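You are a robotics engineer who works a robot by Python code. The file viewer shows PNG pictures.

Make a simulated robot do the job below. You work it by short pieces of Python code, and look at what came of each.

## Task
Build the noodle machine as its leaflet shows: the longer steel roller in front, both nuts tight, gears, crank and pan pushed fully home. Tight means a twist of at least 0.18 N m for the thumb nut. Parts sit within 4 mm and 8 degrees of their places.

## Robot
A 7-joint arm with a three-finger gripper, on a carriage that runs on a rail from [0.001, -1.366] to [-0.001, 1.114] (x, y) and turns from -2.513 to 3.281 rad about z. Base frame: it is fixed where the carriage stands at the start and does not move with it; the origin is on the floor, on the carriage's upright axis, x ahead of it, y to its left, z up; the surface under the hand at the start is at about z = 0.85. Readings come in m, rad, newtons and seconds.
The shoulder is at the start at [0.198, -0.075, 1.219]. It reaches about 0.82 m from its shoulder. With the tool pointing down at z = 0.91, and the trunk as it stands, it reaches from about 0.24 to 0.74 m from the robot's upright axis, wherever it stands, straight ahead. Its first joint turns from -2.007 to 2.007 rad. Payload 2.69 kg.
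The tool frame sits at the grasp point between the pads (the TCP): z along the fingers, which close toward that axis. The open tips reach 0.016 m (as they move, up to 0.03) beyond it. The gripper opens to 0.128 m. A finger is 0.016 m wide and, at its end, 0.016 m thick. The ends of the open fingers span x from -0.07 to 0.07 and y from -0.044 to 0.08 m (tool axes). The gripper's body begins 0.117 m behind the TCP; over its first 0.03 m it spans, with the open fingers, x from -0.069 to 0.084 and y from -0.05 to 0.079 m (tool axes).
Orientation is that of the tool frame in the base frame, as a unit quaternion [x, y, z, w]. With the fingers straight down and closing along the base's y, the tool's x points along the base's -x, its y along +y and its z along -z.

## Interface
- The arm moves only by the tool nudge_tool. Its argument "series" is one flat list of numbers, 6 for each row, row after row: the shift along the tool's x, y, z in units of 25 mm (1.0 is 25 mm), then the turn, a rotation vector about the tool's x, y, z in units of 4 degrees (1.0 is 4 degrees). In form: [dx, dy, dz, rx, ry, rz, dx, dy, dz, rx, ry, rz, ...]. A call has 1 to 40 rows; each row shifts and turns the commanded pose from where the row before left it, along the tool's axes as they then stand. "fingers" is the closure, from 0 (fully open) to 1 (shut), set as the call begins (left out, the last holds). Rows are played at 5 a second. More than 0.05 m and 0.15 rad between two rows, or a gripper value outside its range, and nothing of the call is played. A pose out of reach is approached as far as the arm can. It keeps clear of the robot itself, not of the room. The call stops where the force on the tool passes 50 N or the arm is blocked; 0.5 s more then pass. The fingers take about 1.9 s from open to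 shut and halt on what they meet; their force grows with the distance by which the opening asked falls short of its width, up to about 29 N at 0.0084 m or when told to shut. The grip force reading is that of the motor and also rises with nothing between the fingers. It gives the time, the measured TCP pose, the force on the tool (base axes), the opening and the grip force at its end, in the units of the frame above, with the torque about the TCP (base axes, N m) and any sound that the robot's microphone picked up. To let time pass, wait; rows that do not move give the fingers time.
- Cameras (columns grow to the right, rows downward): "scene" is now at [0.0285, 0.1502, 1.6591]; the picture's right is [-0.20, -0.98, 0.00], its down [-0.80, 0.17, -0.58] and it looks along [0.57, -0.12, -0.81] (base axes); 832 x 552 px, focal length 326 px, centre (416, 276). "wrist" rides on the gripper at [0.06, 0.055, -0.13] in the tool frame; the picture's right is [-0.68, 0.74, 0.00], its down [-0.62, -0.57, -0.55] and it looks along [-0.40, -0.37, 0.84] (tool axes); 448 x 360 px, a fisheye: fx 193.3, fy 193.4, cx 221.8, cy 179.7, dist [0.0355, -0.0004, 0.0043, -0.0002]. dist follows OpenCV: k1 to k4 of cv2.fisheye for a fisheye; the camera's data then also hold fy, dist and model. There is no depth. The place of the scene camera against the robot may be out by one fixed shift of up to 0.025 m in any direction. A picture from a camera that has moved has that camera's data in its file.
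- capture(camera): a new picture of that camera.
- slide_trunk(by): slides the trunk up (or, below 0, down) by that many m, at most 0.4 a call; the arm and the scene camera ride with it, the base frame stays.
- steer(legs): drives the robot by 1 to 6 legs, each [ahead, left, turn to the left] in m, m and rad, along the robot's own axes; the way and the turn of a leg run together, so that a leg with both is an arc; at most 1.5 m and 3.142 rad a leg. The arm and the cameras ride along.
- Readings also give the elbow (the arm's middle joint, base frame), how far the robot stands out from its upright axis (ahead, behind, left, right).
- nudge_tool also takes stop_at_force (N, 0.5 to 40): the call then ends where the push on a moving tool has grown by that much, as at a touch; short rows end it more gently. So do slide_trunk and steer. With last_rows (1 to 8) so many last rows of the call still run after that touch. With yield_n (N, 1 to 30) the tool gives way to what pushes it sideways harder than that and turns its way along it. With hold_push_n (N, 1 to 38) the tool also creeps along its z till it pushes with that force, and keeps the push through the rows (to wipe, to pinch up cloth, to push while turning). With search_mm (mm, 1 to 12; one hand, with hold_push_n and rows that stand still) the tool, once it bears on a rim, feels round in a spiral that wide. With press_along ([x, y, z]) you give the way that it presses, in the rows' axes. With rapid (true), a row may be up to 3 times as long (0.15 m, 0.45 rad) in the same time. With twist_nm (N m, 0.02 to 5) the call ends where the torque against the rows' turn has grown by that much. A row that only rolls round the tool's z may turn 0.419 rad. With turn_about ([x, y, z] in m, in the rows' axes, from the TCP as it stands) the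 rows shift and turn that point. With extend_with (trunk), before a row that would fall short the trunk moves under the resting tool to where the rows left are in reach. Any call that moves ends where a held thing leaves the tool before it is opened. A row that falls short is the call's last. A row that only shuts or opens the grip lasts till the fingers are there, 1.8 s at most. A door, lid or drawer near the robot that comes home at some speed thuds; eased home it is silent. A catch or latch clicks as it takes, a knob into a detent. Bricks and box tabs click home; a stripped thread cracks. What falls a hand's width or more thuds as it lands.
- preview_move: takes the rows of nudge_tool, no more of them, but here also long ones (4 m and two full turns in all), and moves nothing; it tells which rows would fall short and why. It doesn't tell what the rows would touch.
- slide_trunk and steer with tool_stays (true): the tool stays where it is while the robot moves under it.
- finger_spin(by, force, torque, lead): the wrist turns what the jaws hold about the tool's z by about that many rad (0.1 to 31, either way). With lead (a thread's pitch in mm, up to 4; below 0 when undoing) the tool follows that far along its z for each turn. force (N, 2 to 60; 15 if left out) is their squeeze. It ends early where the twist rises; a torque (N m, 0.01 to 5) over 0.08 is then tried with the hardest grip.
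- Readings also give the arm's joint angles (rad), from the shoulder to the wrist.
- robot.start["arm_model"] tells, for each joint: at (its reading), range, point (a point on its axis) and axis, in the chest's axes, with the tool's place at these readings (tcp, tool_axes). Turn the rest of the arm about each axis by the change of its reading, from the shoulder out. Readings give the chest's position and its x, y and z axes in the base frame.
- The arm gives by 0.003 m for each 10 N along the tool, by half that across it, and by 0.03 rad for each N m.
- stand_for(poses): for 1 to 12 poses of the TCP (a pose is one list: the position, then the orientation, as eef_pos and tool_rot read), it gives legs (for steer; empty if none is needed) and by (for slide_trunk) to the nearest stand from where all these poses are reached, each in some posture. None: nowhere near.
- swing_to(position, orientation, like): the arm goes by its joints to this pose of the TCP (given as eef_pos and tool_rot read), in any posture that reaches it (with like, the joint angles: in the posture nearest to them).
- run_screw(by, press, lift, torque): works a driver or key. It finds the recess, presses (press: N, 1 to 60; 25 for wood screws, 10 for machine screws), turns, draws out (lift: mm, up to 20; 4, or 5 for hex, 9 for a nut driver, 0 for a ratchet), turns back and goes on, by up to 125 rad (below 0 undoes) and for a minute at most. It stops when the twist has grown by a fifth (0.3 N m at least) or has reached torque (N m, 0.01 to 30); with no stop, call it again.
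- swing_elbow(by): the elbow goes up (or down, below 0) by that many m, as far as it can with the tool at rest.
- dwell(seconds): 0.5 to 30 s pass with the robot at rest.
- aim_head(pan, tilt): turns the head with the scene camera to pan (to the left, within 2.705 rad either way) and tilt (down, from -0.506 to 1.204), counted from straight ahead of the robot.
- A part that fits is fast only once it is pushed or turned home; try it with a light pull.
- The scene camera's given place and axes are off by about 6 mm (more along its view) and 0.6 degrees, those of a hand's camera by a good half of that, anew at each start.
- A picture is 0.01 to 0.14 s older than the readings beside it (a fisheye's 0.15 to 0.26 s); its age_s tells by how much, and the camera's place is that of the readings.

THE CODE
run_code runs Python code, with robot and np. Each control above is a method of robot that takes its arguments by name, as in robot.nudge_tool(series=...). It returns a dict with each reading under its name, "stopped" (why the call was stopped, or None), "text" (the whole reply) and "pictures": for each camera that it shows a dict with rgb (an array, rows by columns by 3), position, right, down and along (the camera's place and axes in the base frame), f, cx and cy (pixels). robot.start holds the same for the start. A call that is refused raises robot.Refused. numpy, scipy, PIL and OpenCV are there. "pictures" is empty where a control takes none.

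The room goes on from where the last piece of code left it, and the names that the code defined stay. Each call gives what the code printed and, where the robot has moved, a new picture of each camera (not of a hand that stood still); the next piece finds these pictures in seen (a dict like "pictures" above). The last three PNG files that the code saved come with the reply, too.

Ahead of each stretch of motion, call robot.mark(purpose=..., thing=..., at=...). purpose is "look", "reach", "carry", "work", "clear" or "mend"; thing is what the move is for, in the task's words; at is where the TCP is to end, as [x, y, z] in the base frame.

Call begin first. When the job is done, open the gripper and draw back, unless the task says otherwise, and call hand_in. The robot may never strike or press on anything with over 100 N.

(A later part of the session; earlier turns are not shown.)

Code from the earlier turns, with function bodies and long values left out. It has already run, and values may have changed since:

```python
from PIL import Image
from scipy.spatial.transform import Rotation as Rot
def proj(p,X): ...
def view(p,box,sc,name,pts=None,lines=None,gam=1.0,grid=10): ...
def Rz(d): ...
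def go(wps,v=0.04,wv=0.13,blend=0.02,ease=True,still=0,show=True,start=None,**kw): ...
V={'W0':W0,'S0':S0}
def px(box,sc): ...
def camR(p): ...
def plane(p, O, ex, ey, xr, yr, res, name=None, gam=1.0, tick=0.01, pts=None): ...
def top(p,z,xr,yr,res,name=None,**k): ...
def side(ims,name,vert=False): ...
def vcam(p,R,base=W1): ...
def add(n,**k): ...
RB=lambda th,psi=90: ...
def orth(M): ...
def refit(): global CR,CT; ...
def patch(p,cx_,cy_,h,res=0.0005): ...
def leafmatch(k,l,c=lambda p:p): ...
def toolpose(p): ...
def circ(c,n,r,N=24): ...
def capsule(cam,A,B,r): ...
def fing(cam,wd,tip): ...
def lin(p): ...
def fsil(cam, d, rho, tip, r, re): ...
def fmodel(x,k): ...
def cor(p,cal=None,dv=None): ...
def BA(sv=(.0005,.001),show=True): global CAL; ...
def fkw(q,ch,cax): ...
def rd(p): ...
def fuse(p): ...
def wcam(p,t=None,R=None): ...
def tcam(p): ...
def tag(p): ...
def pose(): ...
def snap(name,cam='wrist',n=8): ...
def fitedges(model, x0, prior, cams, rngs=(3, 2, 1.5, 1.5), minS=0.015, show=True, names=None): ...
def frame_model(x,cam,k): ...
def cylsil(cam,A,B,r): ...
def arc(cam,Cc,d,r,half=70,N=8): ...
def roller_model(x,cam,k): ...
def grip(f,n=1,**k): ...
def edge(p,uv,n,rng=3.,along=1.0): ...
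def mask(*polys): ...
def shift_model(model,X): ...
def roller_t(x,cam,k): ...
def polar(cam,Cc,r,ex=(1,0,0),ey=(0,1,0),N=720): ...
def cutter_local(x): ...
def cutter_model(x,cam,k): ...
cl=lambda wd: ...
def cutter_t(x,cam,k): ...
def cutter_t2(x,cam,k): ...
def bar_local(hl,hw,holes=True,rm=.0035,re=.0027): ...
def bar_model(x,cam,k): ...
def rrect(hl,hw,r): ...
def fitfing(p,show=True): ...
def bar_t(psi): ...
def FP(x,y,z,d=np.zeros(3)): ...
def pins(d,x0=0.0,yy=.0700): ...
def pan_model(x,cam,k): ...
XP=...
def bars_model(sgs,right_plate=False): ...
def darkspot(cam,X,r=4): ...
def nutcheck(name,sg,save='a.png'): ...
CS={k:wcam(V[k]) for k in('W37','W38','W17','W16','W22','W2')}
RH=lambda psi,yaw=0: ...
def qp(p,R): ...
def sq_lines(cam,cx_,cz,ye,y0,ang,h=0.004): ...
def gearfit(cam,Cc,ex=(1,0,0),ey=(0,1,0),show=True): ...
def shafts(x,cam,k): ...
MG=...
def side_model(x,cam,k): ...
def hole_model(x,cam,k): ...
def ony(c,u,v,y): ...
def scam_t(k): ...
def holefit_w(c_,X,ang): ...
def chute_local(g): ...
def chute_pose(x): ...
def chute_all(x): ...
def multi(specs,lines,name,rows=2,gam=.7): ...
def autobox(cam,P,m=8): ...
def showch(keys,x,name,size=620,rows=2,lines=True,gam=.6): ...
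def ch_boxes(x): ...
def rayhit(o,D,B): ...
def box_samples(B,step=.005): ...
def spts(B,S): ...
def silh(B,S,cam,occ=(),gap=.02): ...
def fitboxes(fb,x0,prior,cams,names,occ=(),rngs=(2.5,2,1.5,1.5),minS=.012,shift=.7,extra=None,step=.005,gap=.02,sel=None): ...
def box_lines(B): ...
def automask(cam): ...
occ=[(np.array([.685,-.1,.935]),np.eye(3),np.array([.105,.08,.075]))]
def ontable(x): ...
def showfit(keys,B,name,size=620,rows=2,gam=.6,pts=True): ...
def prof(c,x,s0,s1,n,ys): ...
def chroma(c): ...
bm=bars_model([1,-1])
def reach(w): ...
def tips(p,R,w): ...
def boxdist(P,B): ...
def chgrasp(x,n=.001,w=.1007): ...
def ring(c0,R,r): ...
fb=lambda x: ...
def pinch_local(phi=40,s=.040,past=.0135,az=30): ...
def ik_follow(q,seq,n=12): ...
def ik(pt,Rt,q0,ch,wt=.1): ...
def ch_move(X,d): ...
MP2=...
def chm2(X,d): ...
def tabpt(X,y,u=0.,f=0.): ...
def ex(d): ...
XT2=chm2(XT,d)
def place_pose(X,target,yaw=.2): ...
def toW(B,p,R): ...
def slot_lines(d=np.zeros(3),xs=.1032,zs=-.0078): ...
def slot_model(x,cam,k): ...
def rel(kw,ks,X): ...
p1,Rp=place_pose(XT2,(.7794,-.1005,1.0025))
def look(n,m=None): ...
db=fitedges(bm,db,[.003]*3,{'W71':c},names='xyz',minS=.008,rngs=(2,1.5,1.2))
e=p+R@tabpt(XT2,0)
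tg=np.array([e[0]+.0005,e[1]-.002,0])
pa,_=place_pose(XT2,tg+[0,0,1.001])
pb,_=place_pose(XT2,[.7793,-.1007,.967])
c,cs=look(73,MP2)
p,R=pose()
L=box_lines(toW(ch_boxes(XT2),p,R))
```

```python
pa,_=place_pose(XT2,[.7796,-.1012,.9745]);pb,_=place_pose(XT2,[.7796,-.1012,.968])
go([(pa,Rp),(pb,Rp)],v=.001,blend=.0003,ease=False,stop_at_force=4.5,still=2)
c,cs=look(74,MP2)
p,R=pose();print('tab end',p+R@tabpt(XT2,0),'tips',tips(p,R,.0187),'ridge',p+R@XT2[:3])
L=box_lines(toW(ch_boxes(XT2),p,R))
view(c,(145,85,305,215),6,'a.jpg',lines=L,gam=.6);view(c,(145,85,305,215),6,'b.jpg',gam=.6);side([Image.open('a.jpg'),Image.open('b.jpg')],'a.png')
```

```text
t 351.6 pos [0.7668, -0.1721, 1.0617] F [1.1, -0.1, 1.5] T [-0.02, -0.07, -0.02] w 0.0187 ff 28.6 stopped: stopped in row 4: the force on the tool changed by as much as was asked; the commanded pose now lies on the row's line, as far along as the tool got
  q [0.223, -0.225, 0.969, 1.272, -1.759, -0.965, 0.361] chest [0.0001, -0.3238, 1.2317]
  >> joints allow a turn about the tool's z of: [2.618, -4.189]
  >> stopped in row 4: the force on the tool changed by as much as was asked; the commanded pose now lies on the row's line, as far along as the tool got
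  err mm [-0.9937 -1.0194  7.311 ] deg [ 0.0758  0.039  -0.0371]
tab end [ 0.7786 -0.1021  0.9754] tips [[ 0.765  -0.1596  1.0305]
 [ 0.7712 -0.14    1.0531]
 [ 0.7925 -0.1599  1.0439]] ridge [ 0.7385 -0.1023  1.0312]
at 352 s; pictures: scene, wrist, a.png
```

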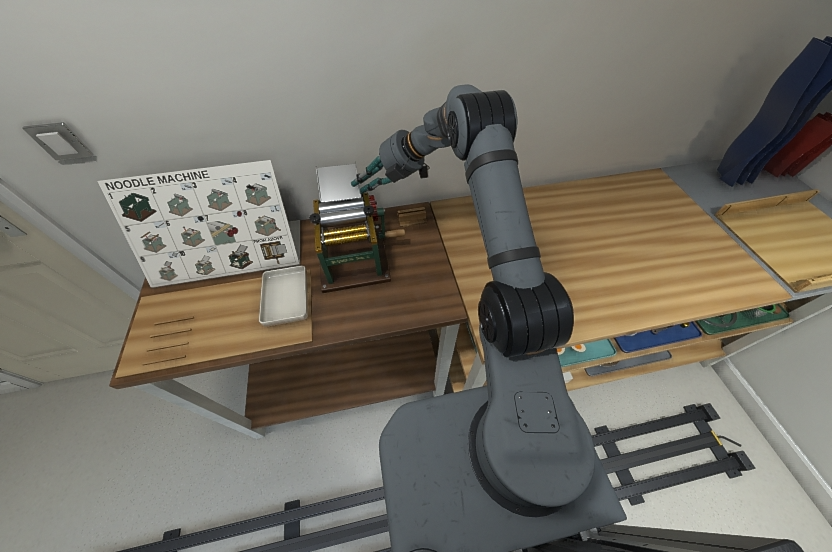

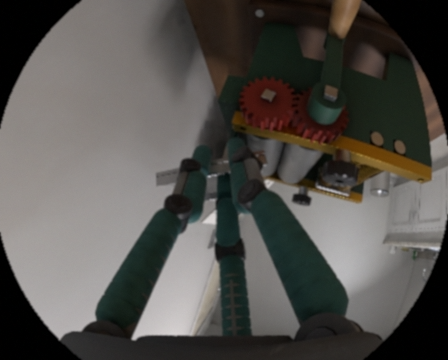

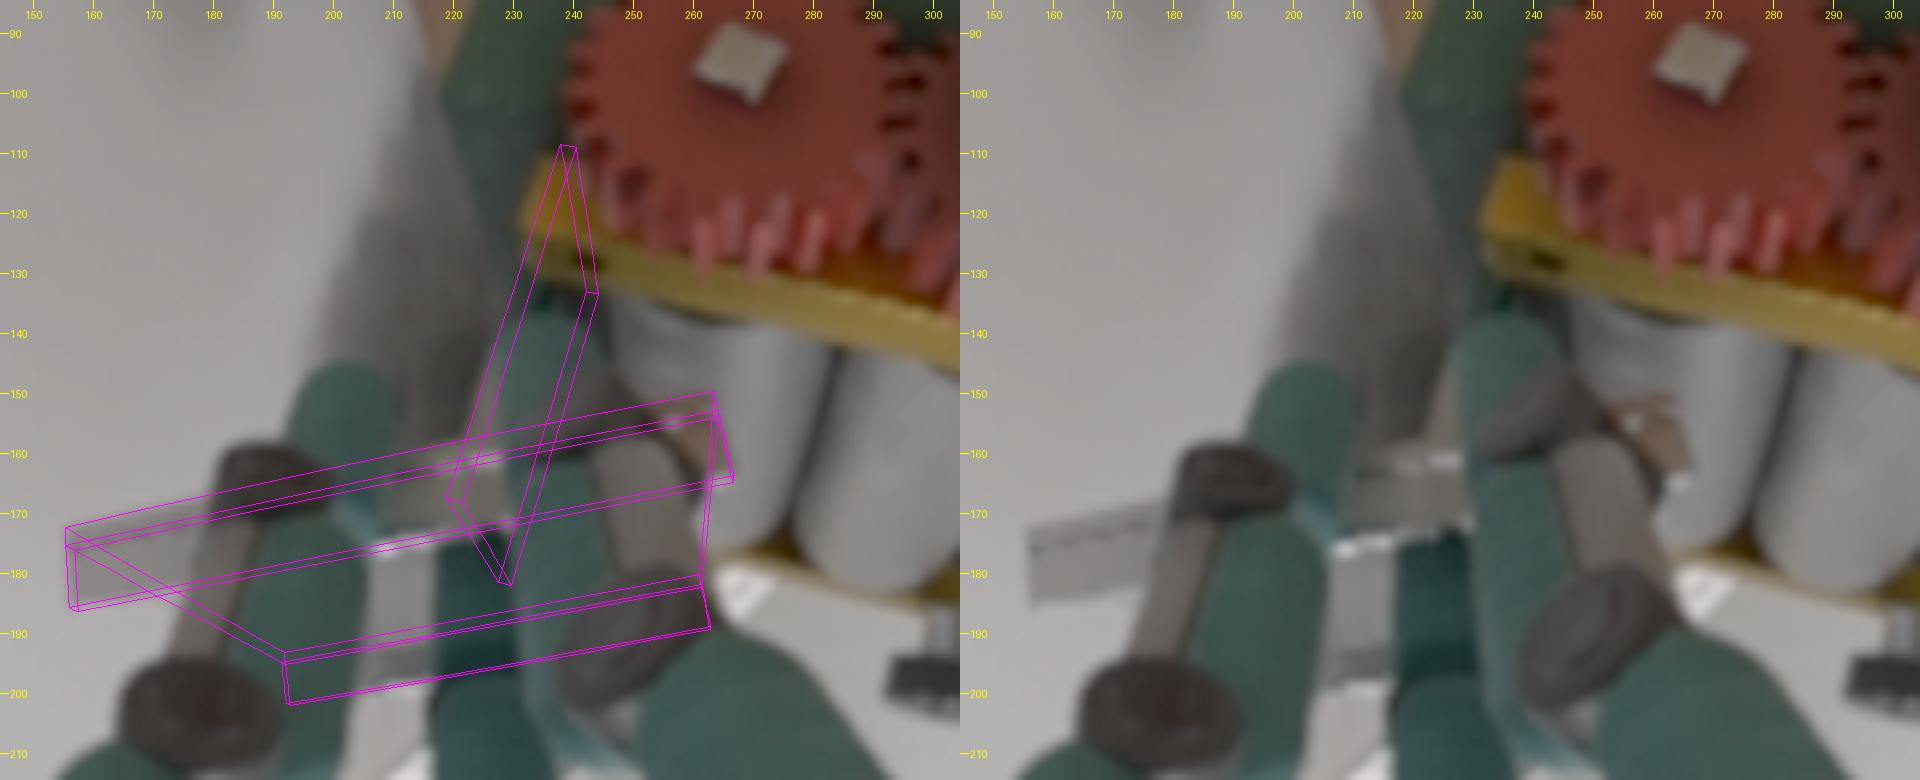

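```python
p,R=pose();dg=R[:,2];pr_=p-dg*.045+[-.004,0,.004]
robot.mark(purpose='clear',thing='chute',at=pr_.tolist())
XW=np.r_[p+R@XT2[:3],Rot.from_matrix(R@chute_pose(XT2)[1]).as_euler('ZYX'),XT2[6:]]
grip(cl(.027))
go([(p-dg*.018,R),(pr_,R)],v=.012,blend=.005,still=2)
c,cs=look(75)
L=box_lines(ch_boxes(XW))
view(c,(145,55,305,205),6,'a.jpg',lines=L,gam=.6);view(c,(145,55,305,205),6,'b.jpg',gam=.6);side([Image.open('a.jpg'),Image.open('b.jpg')],'a.png')
print(XP)
Pp=np.array([.57,.098,.87])
for k in V:
    if k[0]!='W': continue
    c_=wcam(V[k]);d=Pp-c_['position'];n=np.linalg.norm(d);a=np.degrees(np.arccos(d@c_['along']/n))
    if a<60 and n<.4: print(k,round(n,2),round(a),c_['position'].round(3),proj(c_,Pp).round(0))
```

```text
t 352.3 pos [0.7665, -0.1714, 1.0613] F [0.4, 0.3, -0.1] T [-0.03, 0.0, 0.02] w 0.0268 ff 0.1 stopped: None
  q [0.223, -0.225, 0.969, 1.274, -1.759, -0.963, 0.36] chest [0.0002, -0.3238, 1.2317]
  >> mean force: [0.32, 0.3, 0.41]
  >> joints allow a turn about the tool's z of: [2.618, -4.189]
t 354.2 pos [0.7482, -0.202, 1.0951] F [1.0, -0.3, -0.3] T [-0.01, 0.0, 0.0] w 0.0268 ff 0.1 stopped: None
  q [0.274, -0.223, 0.841, 1.382, -1.772, -1.018, 0.372] chest [0.0002, -0.3238, 1.2317]
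  >> mean force: [-0.2, 0.16, 0.38]
  >> joints allow a turn about the tool's z of: [2.618, -4.189]
  err mm [ 0.1461 -0.3166  0.6704] deg [ 0.0297 -0.0241  0.0346]
[0.5693 0.0988 0.8852 0.0039 0.0856 0.0604]
W2 0.36 37 [ 0.581 -0.006  1.219] [282.  66.]
W3 0.27 36 [0.543 0.192 1.121] [145.  84.]
W8 0.39 48 [ 0.676 -0.155  1.144] [384. 140.]
W9 0.39 48 [ 0.676 -0.155  1.144] [384. 140.]
W11 0.35 58 [ 0.566 -0.157  1.109] [423. 157.]
W12 0.33 58 [ 0.568 -0.158  1.085] [425. 171.]
W13 0.33 58 [ 0.566 -0.158  1.075] [425. 176.]
W14 0.33 58 [ 0.566 -0.158  1.074] [425. 177.]
W17 0.38 30 [ 0.593 -0.157  1.151] [323. 174.]
W18 0.38 30 [ 0.592 -0.157  1.151] [323. 174.]
W19 0.24 41 [0.465 0.224 1.046] [ 86. 140.]
W20 0.22 45 [0.463 0.225 1.017] [ 70. 153.]
W21 0.22 45 [0.463 0.226 1.017] [ 70. 153.]
W22 0.36 38 [ 0.598 -0.047  1.2  ] [307.  81.]
W23 0.33 39 [ 0.598 -0.049  1.168] [316.  84.]
W24 0.33 39 [ 0.599 -0.048  1.166] [316.  84.]
W25 0.33 39 [ 0.599 -0.048  1.166] [316.  84.]
W26 0.24 13 [0.483 0.236 1.05 ] [187. 206.]
W29 0.27 23 [0.397 0.    1.052] [152. 214.]
W30 0.25 26 [0.4   0.005 1.029] [147. 225.]
W34 0.36 36 [0.73  0.03  1.189] [126.  99.]
W35 0.34 47 [0.666 0.048 1.188] [168.  26.]
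W36 0.28 16 [0.364 0.121 1.055] [200. 230.]
W48 0.26 25 [ 0.443 -0.057  1.031] [290. 228.]
W49 0.24 27 [ 0.444 -0.054  1.012] [293. 238.]
at 354 s; pictures: scene, wrist, a.png
```

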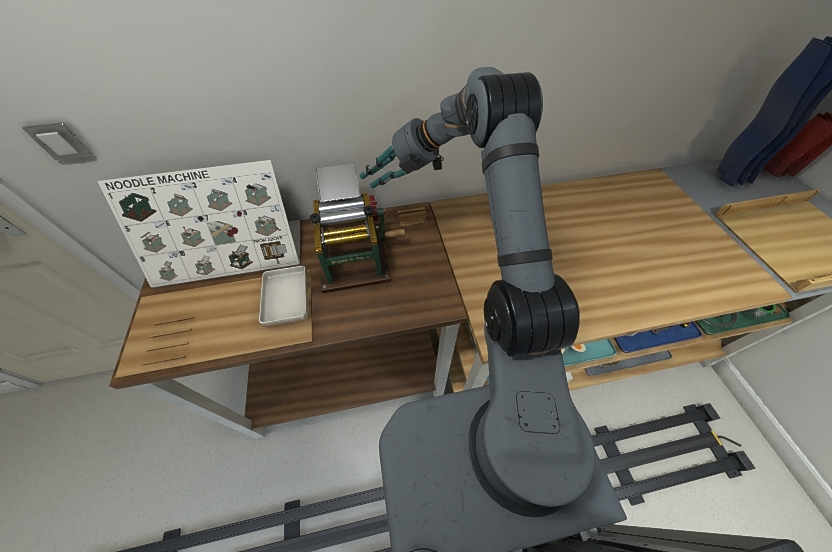

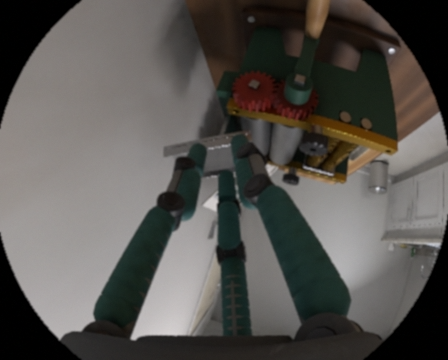

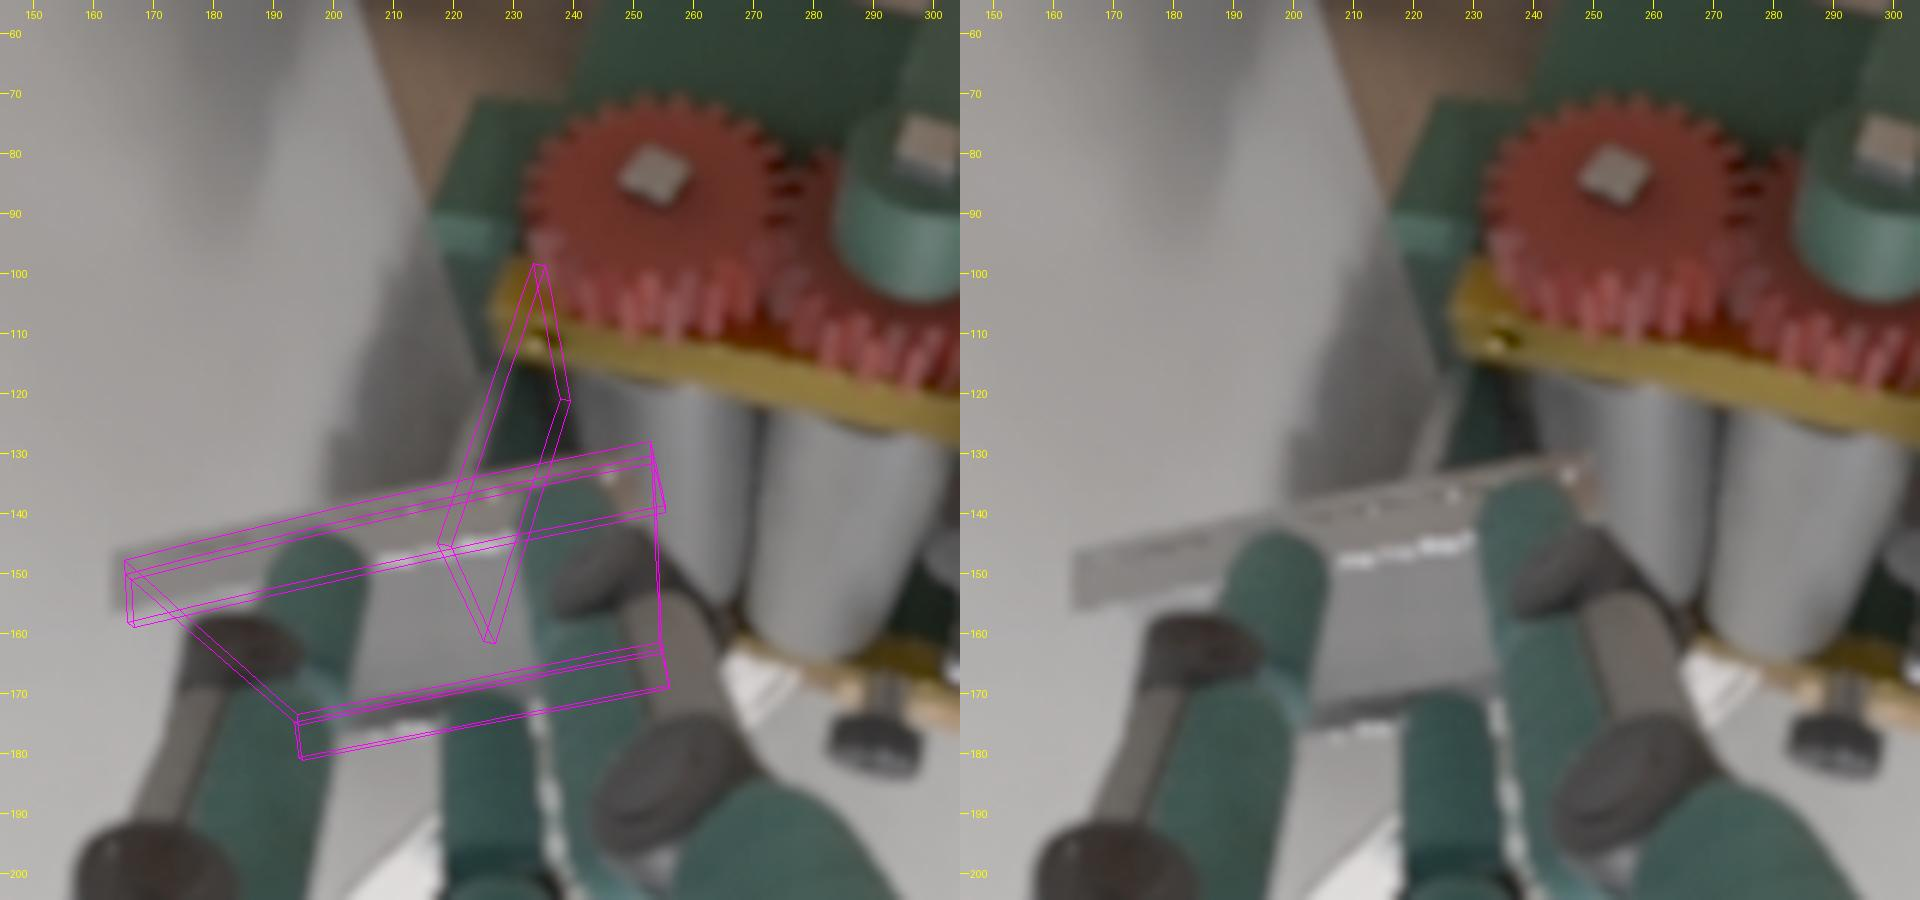

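```python
Pq=np.array([[x,y,z] for x in(.483,.657) for y in(.038,.16) for z in(.859,.885)])
sp=[]
for k in['W3','W19','W20','W26','W29','W30','W48','W36']:
    CS[k]=wcam(V[k]);b=autobox(CS[k],Pq,5);sp.append((k,tuple(b),490/max(b[2]-b[0],b[3]-b[1])))
multi(sp,None,'a.png',gam=1)
Pq2=np.array([[x,y,z] for x in(.565,.79) for y in(-.2,0) for z in(.85,1.0)])
sp=[]
for k in['W1','W2','W11','W40','W54','S60']:
    CS[k]=wcam(V[k]) if k[0]=='W' else cor(V[k]);b=autobox(CS[k],Pq2,5);sp.append((k,tuple(b),640/max(b[2]-b[0],b[3]-b[1])))
multi(sp,None,'b.png',gam=.55)
view(V['S60'],(0,165,200,255),9,'c.png',gam=1)
```

```text
at 354 s; pictures: a.png, b.png, c.png
```

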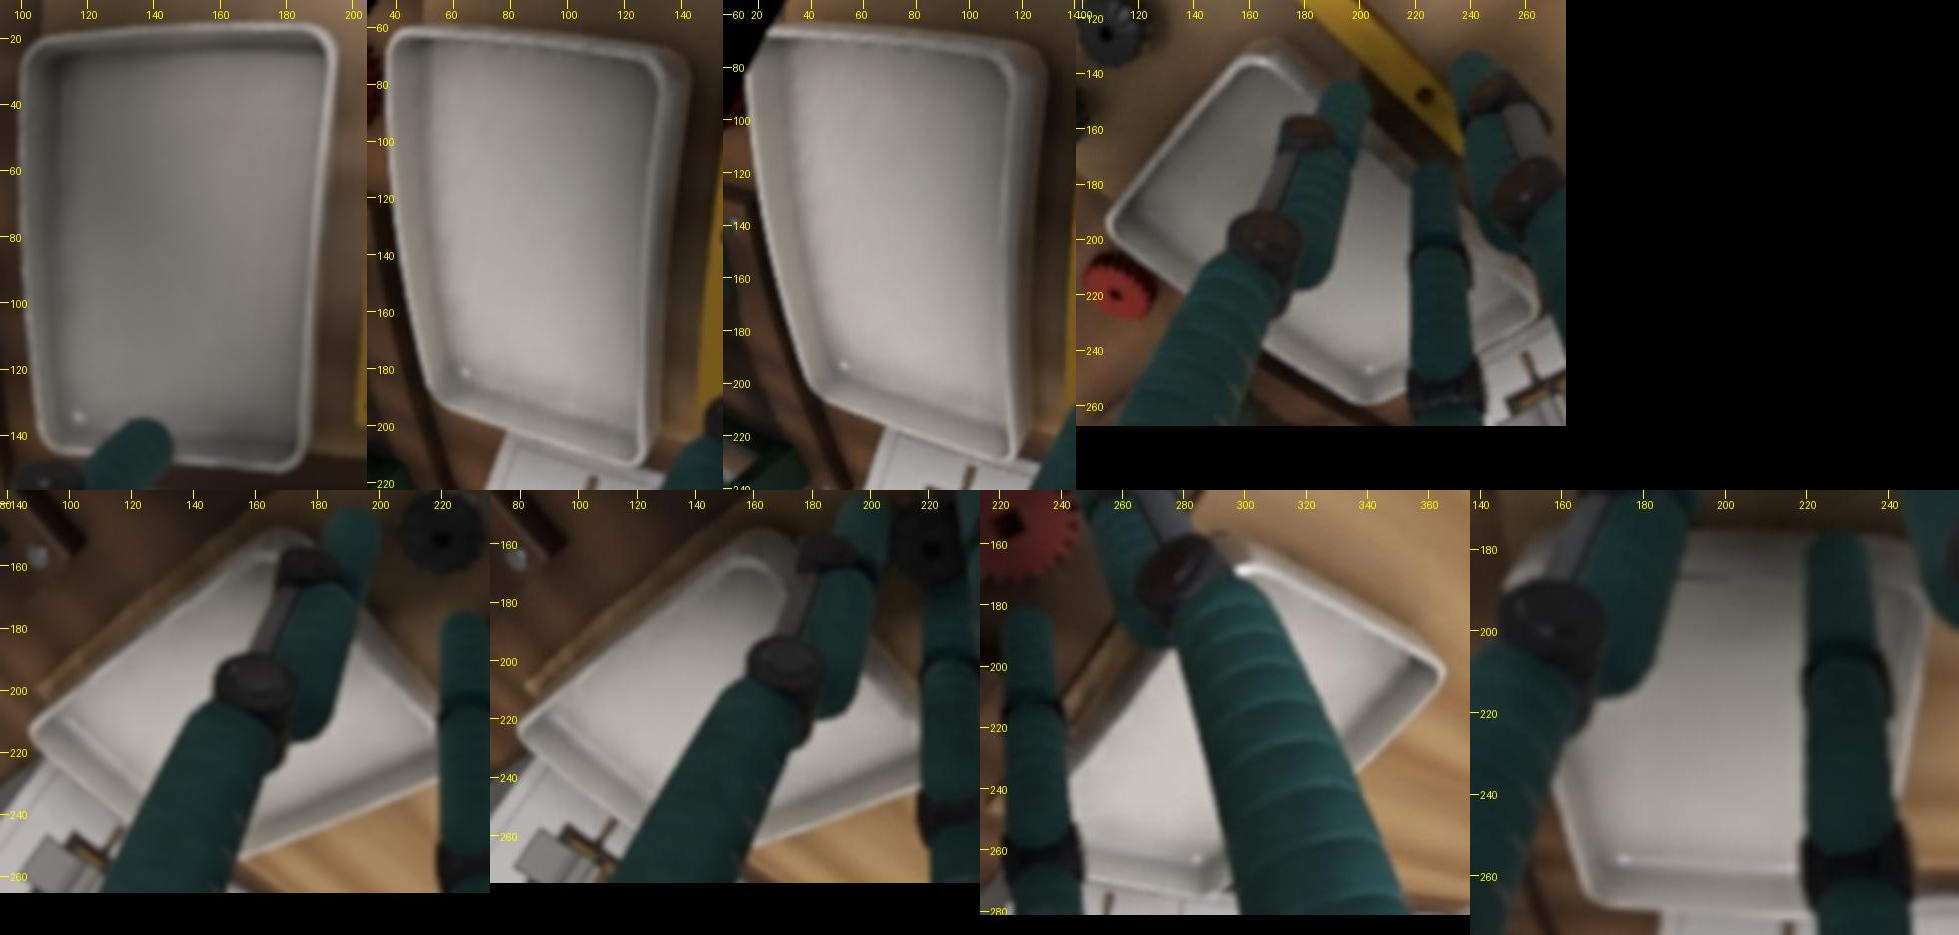

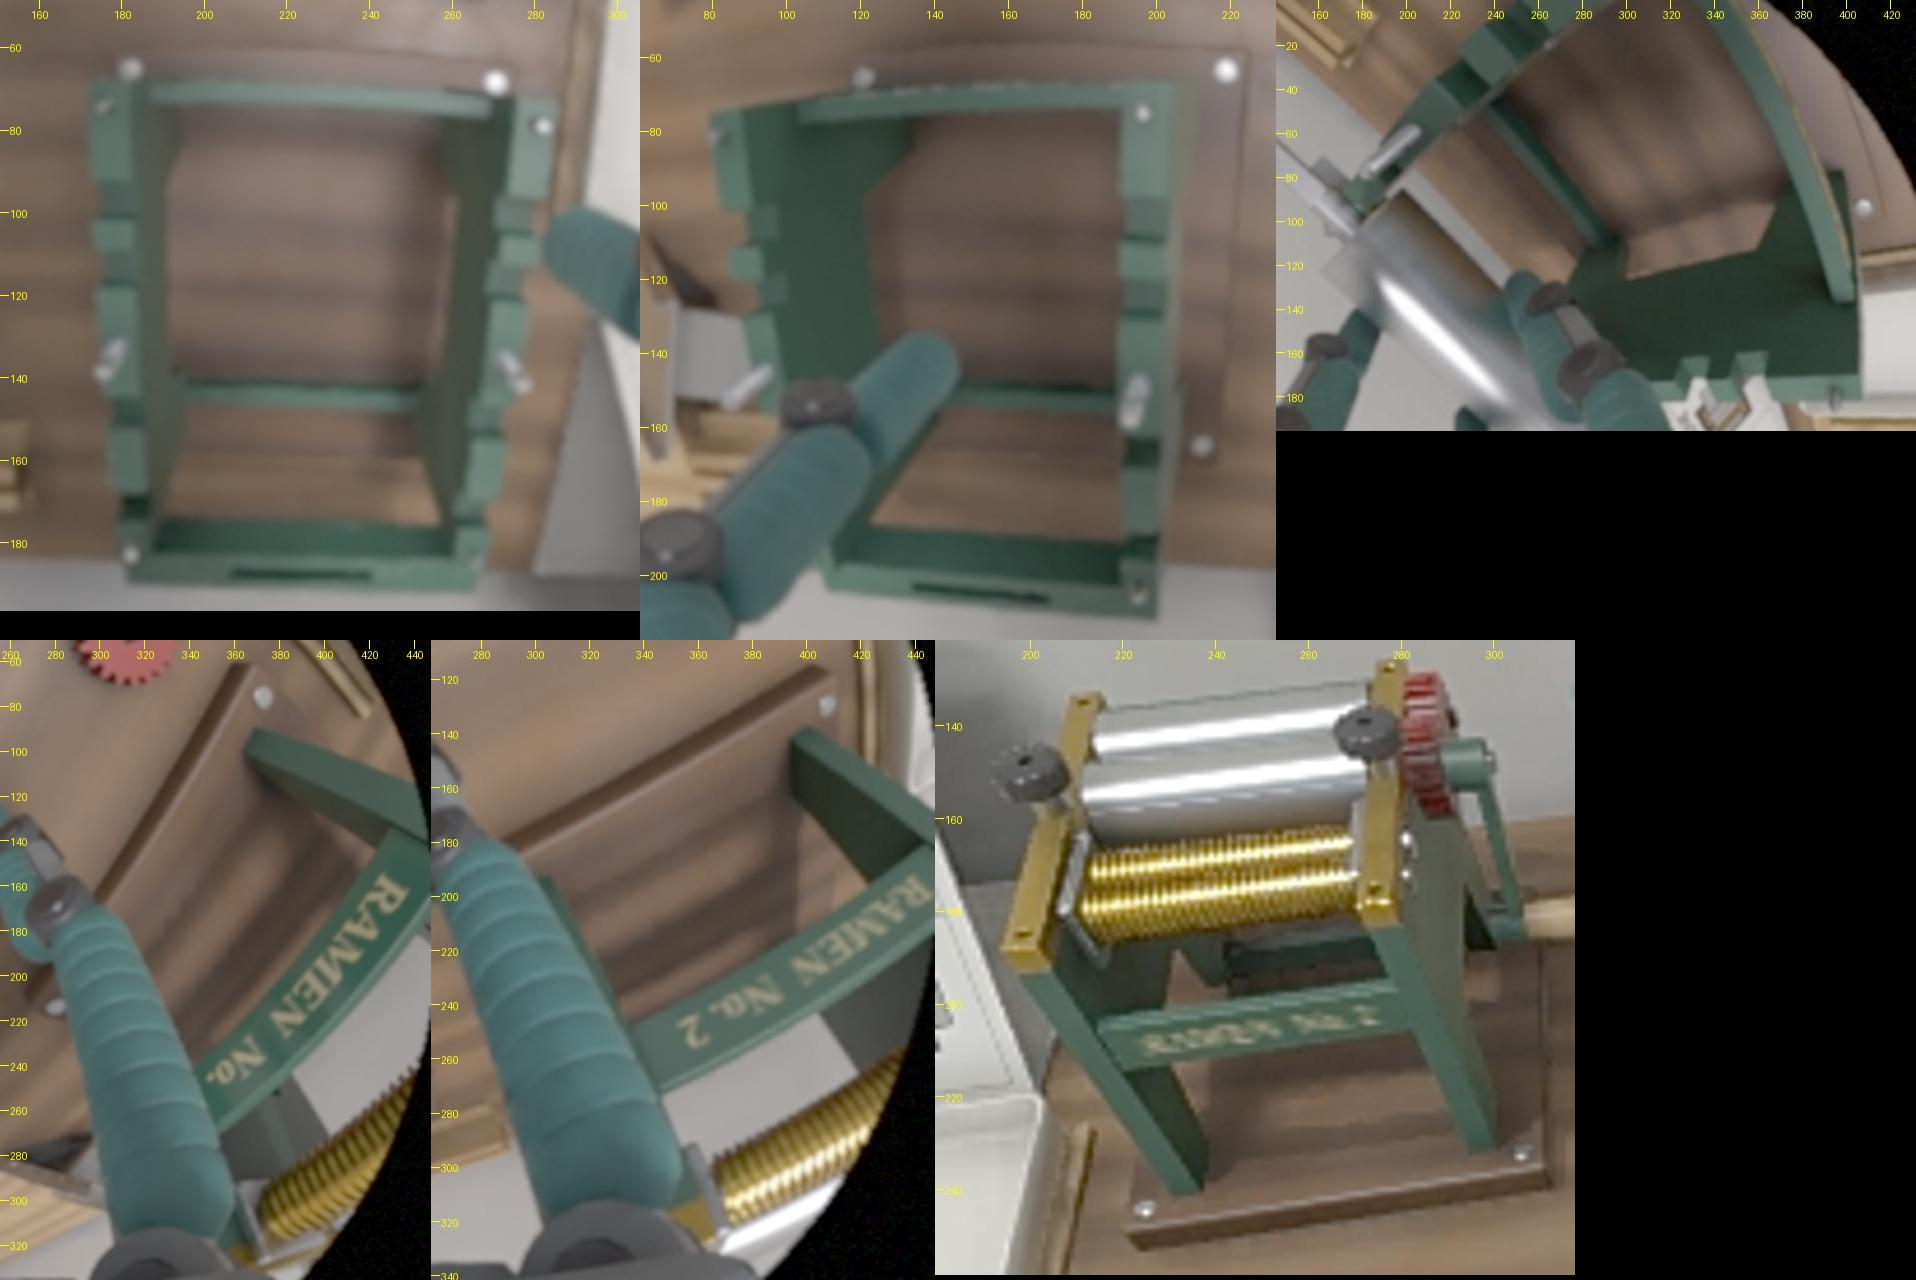

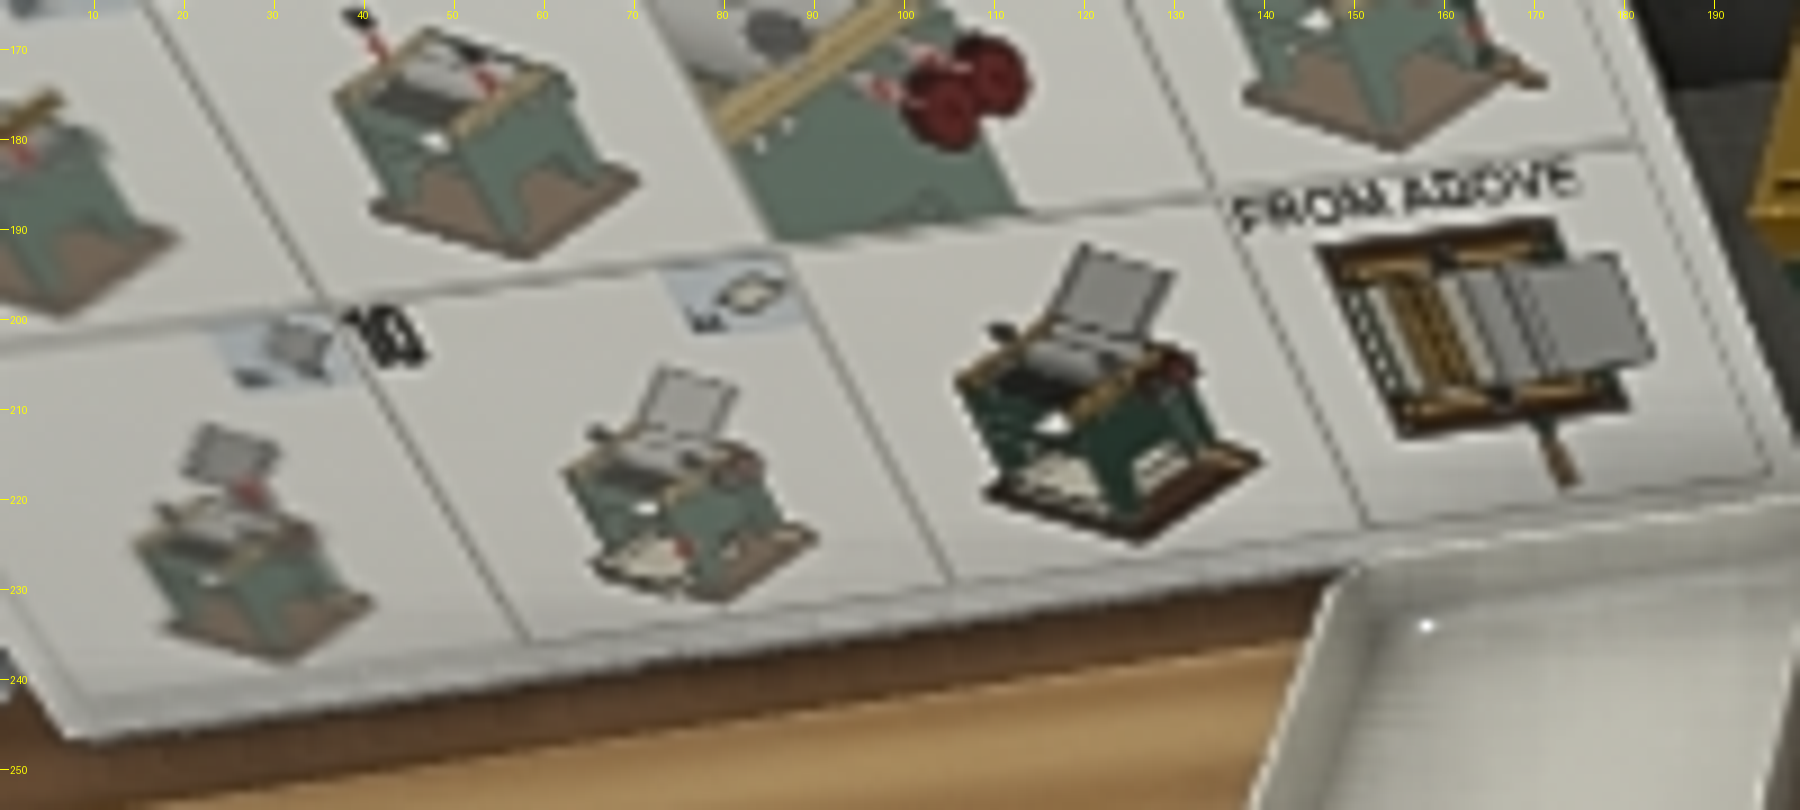

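```python
def low_lines(x,d=np.zeros(3)):
    zb,xb,xl,xc,zc0,zc1,tc,xs,zs,ts_,hi=x
    F=lambda a,b,c:FP(a-.678,b,c-1.0068,d);Y=lambda a,c,h=.055:np.linspace(F(a,-h,c),F(a,h,c),12)
    D={'baseT':Y(xb,zb,.09),'baseB':Y(xb,.850,.09),'cbB':Y(xc,zc0),'cbT':Y(xc,zc1),'cbR':Y(xc+tc,zc1),'stB':Y(xs,zb,.045),'stT':Y(xs,zs,.045),'stR':Y(xs+ts_,zs,.045)}
    for sg,n in((1,'L'),(-1,'R')):
        D['foot'+n]=np.linspace(F(xl,sg*.065,zb),F(xl,sg*.075,zb),5);D['in'+n]=np.linspace(F(xl,sg*hi,zb+.004),F(xl,sg*hi,zb+.06),9);D['out'+n]=np.linspace(F(xl,sg*(hi+.014),zb+.004),F(xl,sg*(hi+.014),zb+.06),9)
    return D
use={'W1':'cbT cbR stB stT stR','W2':'cbT cbR stB stT stR','W11':'cbB cbT cbR stB stT stR footL','W12':'cbB cbT cbR stB stT stR footL','W14':'cbB cbT cbR stB stT stR footL','W40':'baseT baseB cbB cbR footL inL outL','W41':'baseT baseB cbB cbR footL inL outL','W54':'baseT baseB cbB cbR footL inL outL','W55':'baseT baseB cbB cbR footL inL outL','W31':'cbT cbR','W39':'cbT cbR'}
cl_={}
for k in use:
    CS[k]=wcam(V[k]);cl_[k]=dict(CS[k],mask=mask(*MG) if k in('W40','W41','W54','W55') else np.zeros((360,448),np.uint8))
x0=np.array([.863,.567,.584,.585,.940,.962,.007,.755,.880,.01,.063])
lm=lambda x,cam,k:[low_lines(x)[n] for n in use[k].split()]
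XL=fitedges(lm,x0,[.005,.005,.002,.003,.01,.01,.004,.01,.01,.005,.0005],cl_,rngs=(5,4,3,2,1.5),minS=.01,names='zb xb xl xc zc0 zc1 tc xs zs ts hi'.split())
multi(sp,lambda k:list(low_lines(XL).values()),'b.png',gam=.55)
def pan_lines(x):
    M=Rz(np.degrees(x[3]));rim=[l@M.T+x[:3] for l in rrect(x[4],x[5],x[6])];inn=[l@M.T+x[:3] for l in rrect(x[4]-x[7],x[5]-x[7],x[6]-x[7])];bot=[l@M.T+x[:3]-[0,0,x[8]] for l in rrect(x[4]-x[9],x[5]-x[9],x[6])]
    return rim,inn,bot
XP2=np.r_[XP,.016,.003,.025,0.]
sp2=[]
for k in['W3','W19','W20','W26','W29','W30','W48','W36']:
    b=autobox(CS[k],Pq,5);sp2.append((k,tuple(b),490/max(b[2]-b[0],b[3]-b[1])))
multi(sp2,lambda k:pan_lines(XP2)[0]+pan_lines(XP2)[2],'a.png',gam=.8)
```

```text
zb=866.6(0.2) xb=570.1(0.2) xl=581.9(0.2) xc=583.7(0.1) zc0=943.0(0.2) zc1=960.7(0.1) tc=9.8(0.1) xs=752.7(0.3) zs=869.4(0.4) ts=9.9(0.3) hi=62.7(0.1) med 0.54
at 354 s; pictures: b.png, a.png
```

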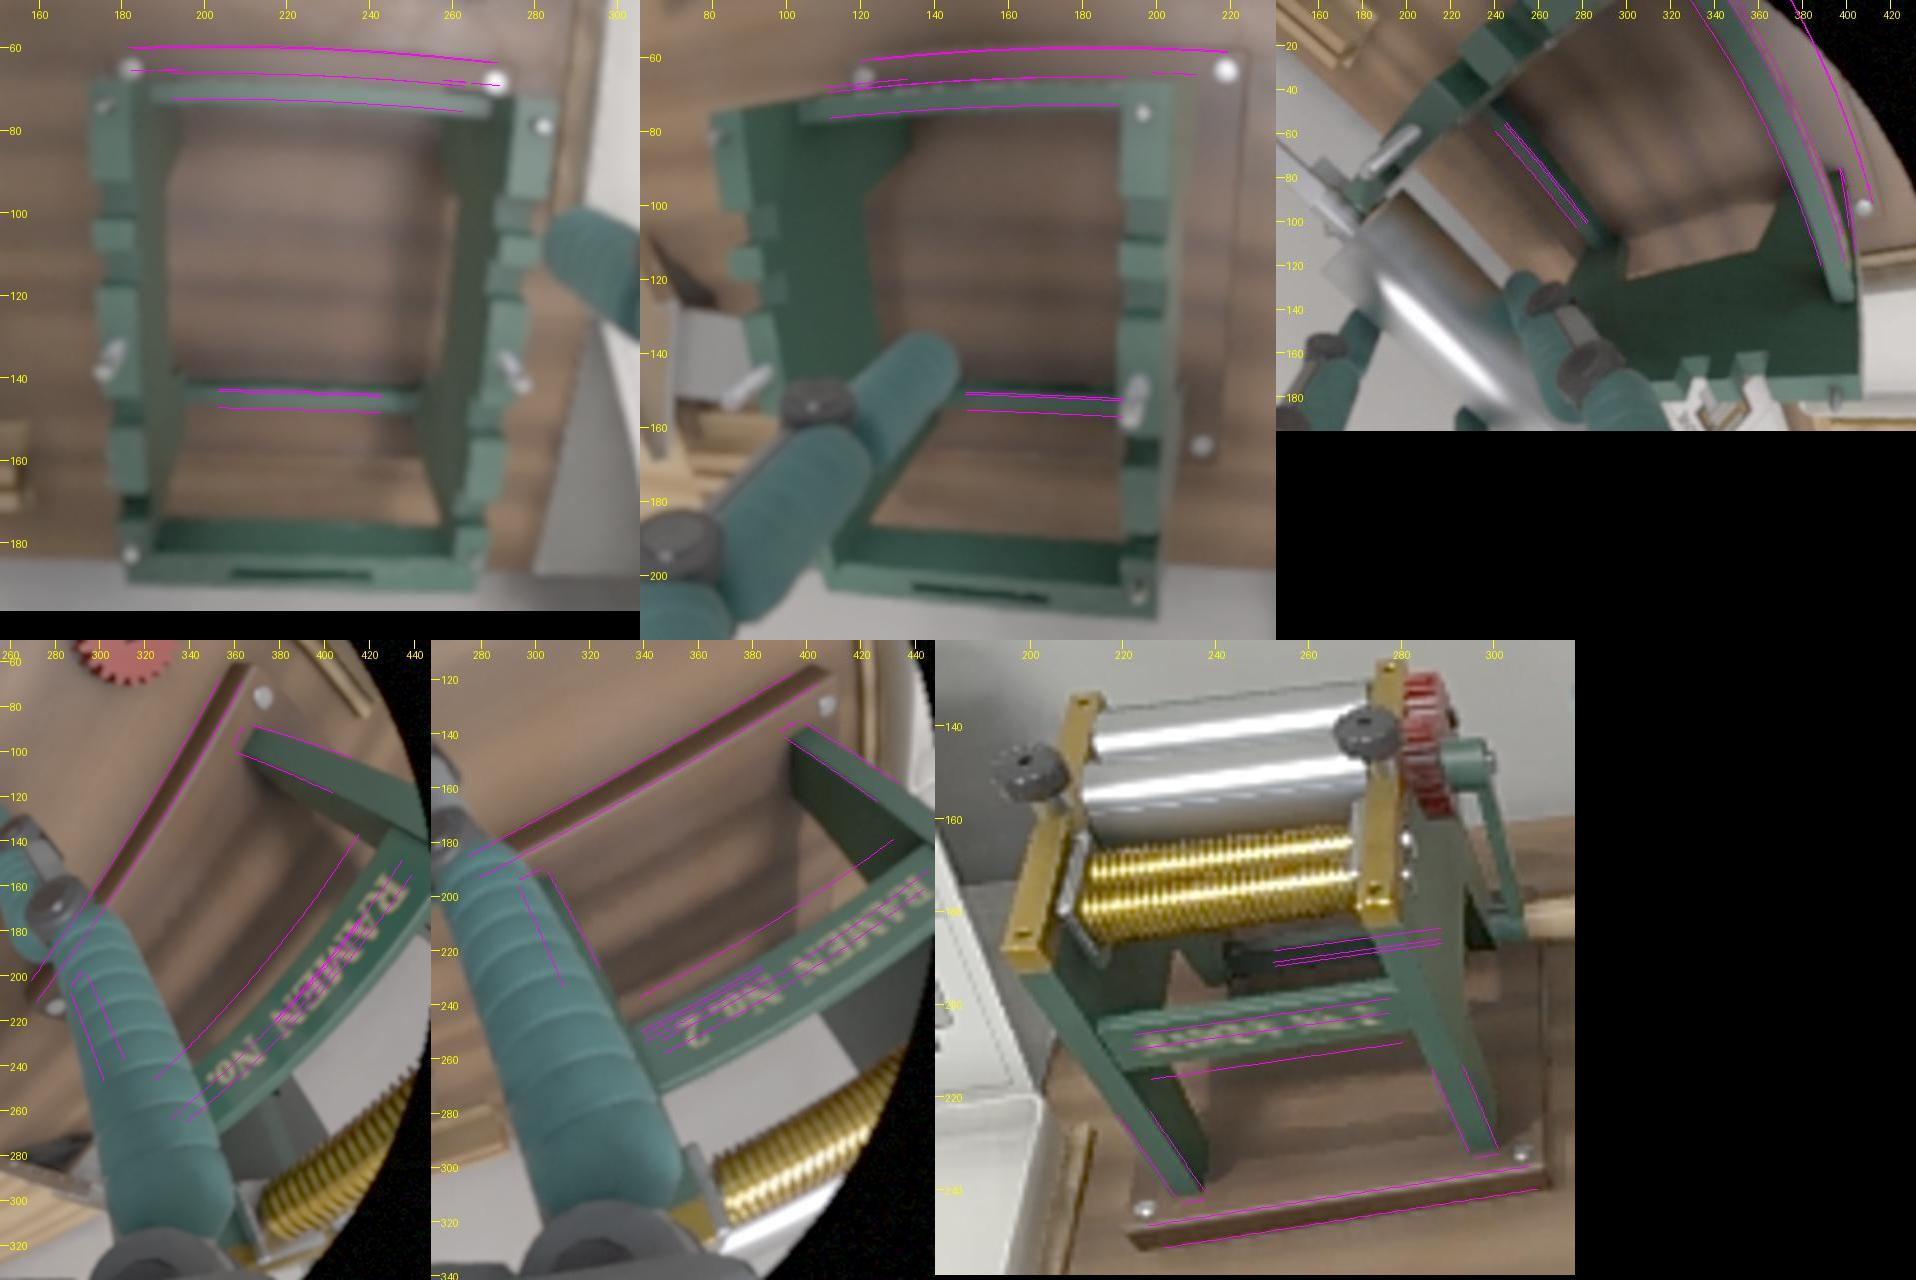

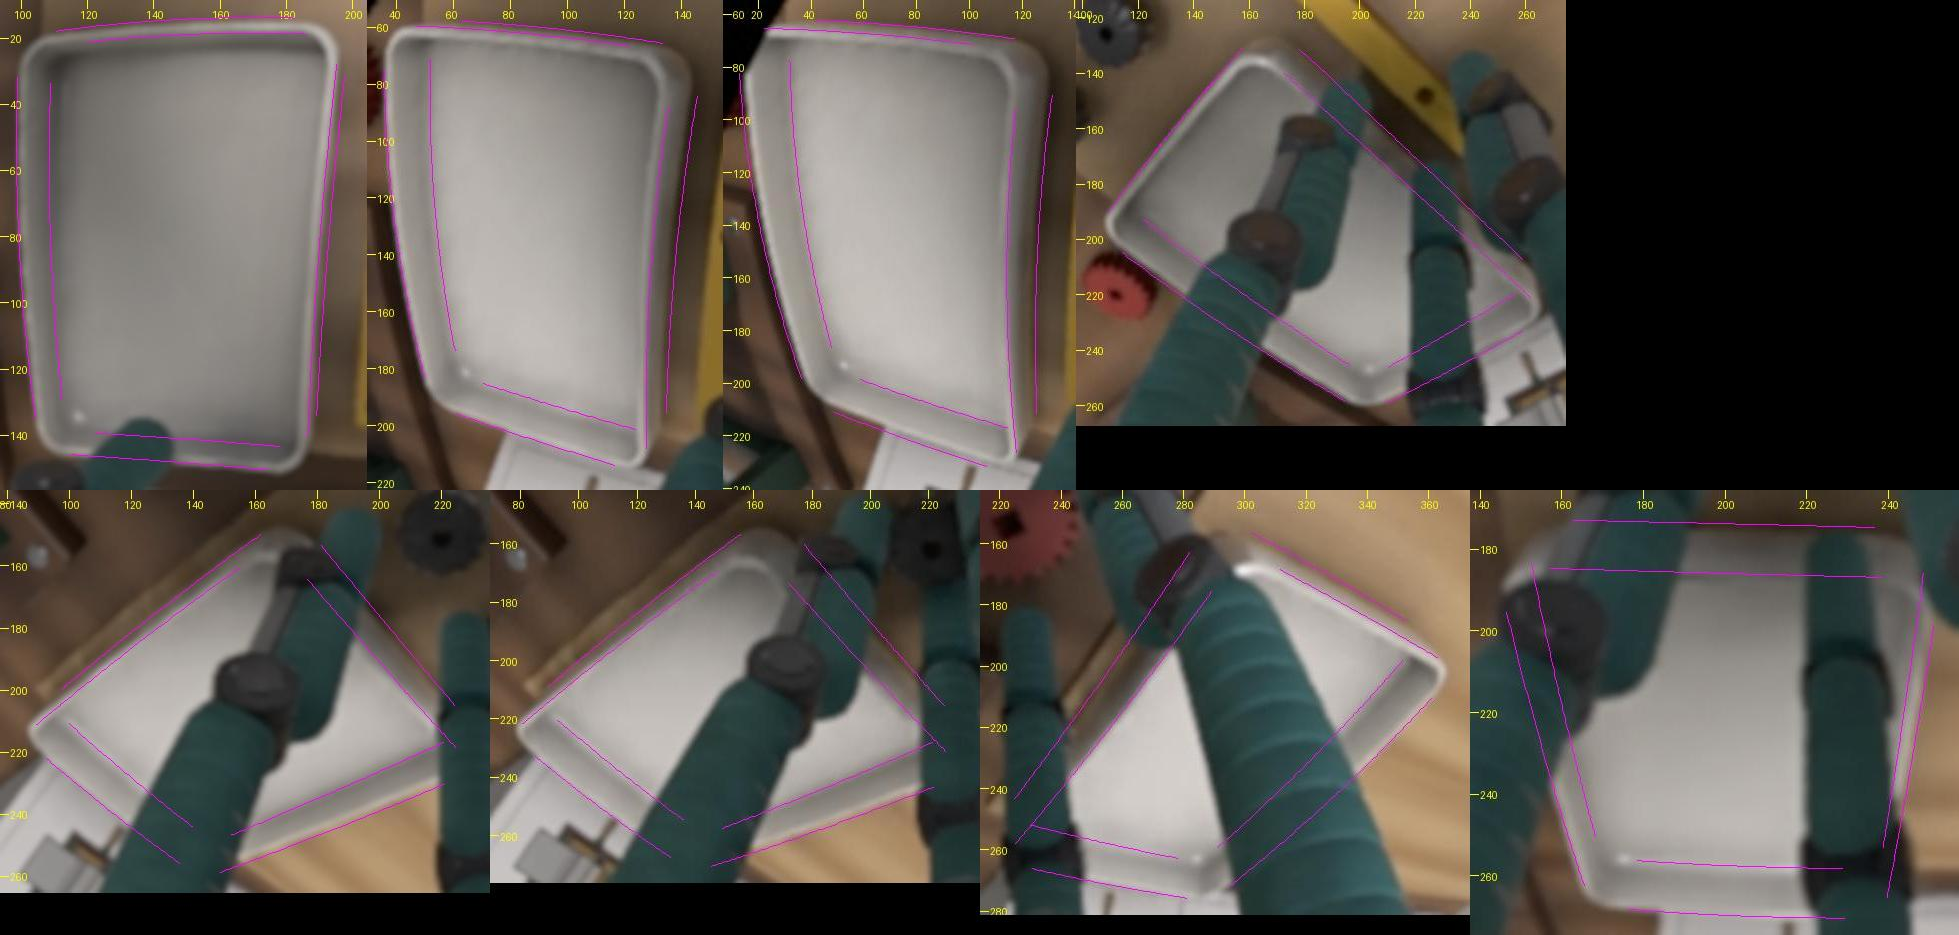

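```python
x0=np.array([.865,.570,.585,.587,.955,.976,.008,.748,.877,.01,.063])
XL=fitedges(lm,x0,[.002,.005,.002,.003,.01,.01,.002,.01,.003,.002,.0005],cl_,rngs=(2.5,2,1.5,1.2),minS=.01,names='zb xb xl xc zc0 zc1 tc xs zs ts hi'.split())
multi(sp,lambda k:list(low_lines(XL).values()),'b.png',gam=.55)
pan_box=lambda x:[(np.array([x[0],x[1],x[2]-x[6]/2]),Rz(np.degrees(x[3])),np.array([x[4],x[5],x[6]/2]))]
selp=lambda k,s:(s[:,1]!=2)&(np.abs(s[np.arange(len(s)),2+s[:,1].astype(int)])<.75)
cp={}
for k in['W2','W3','W19','W20','W22','W23','W17']:
    c=wcam(V[k]);c['mask']=automask(c);cp[k]=c;CS[k]=c
XP3=fitboxes(pan_box,np.r_[XP,.024],[.004]*3+[.02,.003,.003,.003],cp,'x y z yaw hl hw h'.split(),occ,sel=selp,step=.008)
cp={}
for k in['W29','W30','W36','W48','W49','W34','W35']:
    c=wcam(V[k]);c['mask']=automask(c);cp[k]=c;CS[k]=c
XP4=fitboxes(pan_box,XP3,[.004]*3+[.02,.003,.003,.003],cp,'x y z yaw hl hw h'.split(),occ,sel=selp,step=.008)
for k in('S0','S36','S60','S75'):
    CS[k]=cor(V[k]);fitboxes(pan_box,XP3,[.004,.004,.0001,.02,.003,.003,.0001],{k:CS[k]},'x y z yaw hl hw h'.split(),sel=selp,step=.008,shift=.01)
```

```text
zb=866.0(0.2) xb=570.4(0.1) xl=581.8(0.2) xc=584.8(0.1) zc0=957.1(0.1) zc1=973.9(0.1) tc=8.5(0.1) xs=751.8(0.2) zs=870.5(0.3) ts=10.0(0.3) hi=62.7(0.1) med 0.35
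x=571.9(0.5) y=101.2(0.6) z=883.9(1.1) yaw=4.5(1.9) hl=85.7(0.3) hw=59.1(0.3) h=21.6(1.0) med 0.3
{'W2': (50, [0.0, -1.0]), 'W3': (50, [-2.7, -0.9]), 'W19': (56, [-2.7, -1.4]), 'W20': (55, [-1.8, -2.9]), 'W22': (56, [1.5, -0.9]), 'W23': (55, [1.2, -2.1]), 'W17': (25, [2.4, -1.1])}
x=569.7(0.5) y=102.6(0.7) z=880.2(0.9) yaw=3.7(2.2) hl=84.5(0.3) hw=60.6(0.3) h=19.6(1.1) med 0.34
{'W29': (42, [-0.9, 0.2]), 'W30': (36, [-0.1, 0.5]), 'W36': (26, [-3.1, 0.7]), 'W48': (30, [-0.4, 1.0]), 'W49': (30, [0.0, 1.0]), 'W34': (52, [2.1, 0.8]), 'W35': (37, [0.3, 2.6])}
x=575.6(0.4) y=98.6(0.2) z=883.9(0.1) yaw=3.1(5.5) hl=79.6(0.4) hw=61.1(0.2) h=21.6(0.1) med 0.09
{'S0': (70, [0.0, -0.0])}
x=579.3(0.6) y=97.4(0.5) z=883.9(0.1) yaw=6.0(9.5) hl=91.0(0.6) hw=58.1(0.6) h=21.6(0.1) med 0.47
{'S36': (45, [0.0, -0.0])}
x=575.3(0.5) y=100.9(0.3) z=883.9(0.1) yaw=7.1(6.1) hl=80.5(0.5) hw=60.8(0.3) h=21.6(0.1) med 0.12
{'S60': (47, [0.0, -0.0])}
x=575.9(0.4) y=103.1(0.3) z=883.9(0.1) yaw=8.4(6.2) hl=79.9(0.4) hw=57.9(0.3) h=21.6(0.1) med 0.1
{'S75': (54, [-0.0, -0.0])}
at 354 s; pictures: b.png
```

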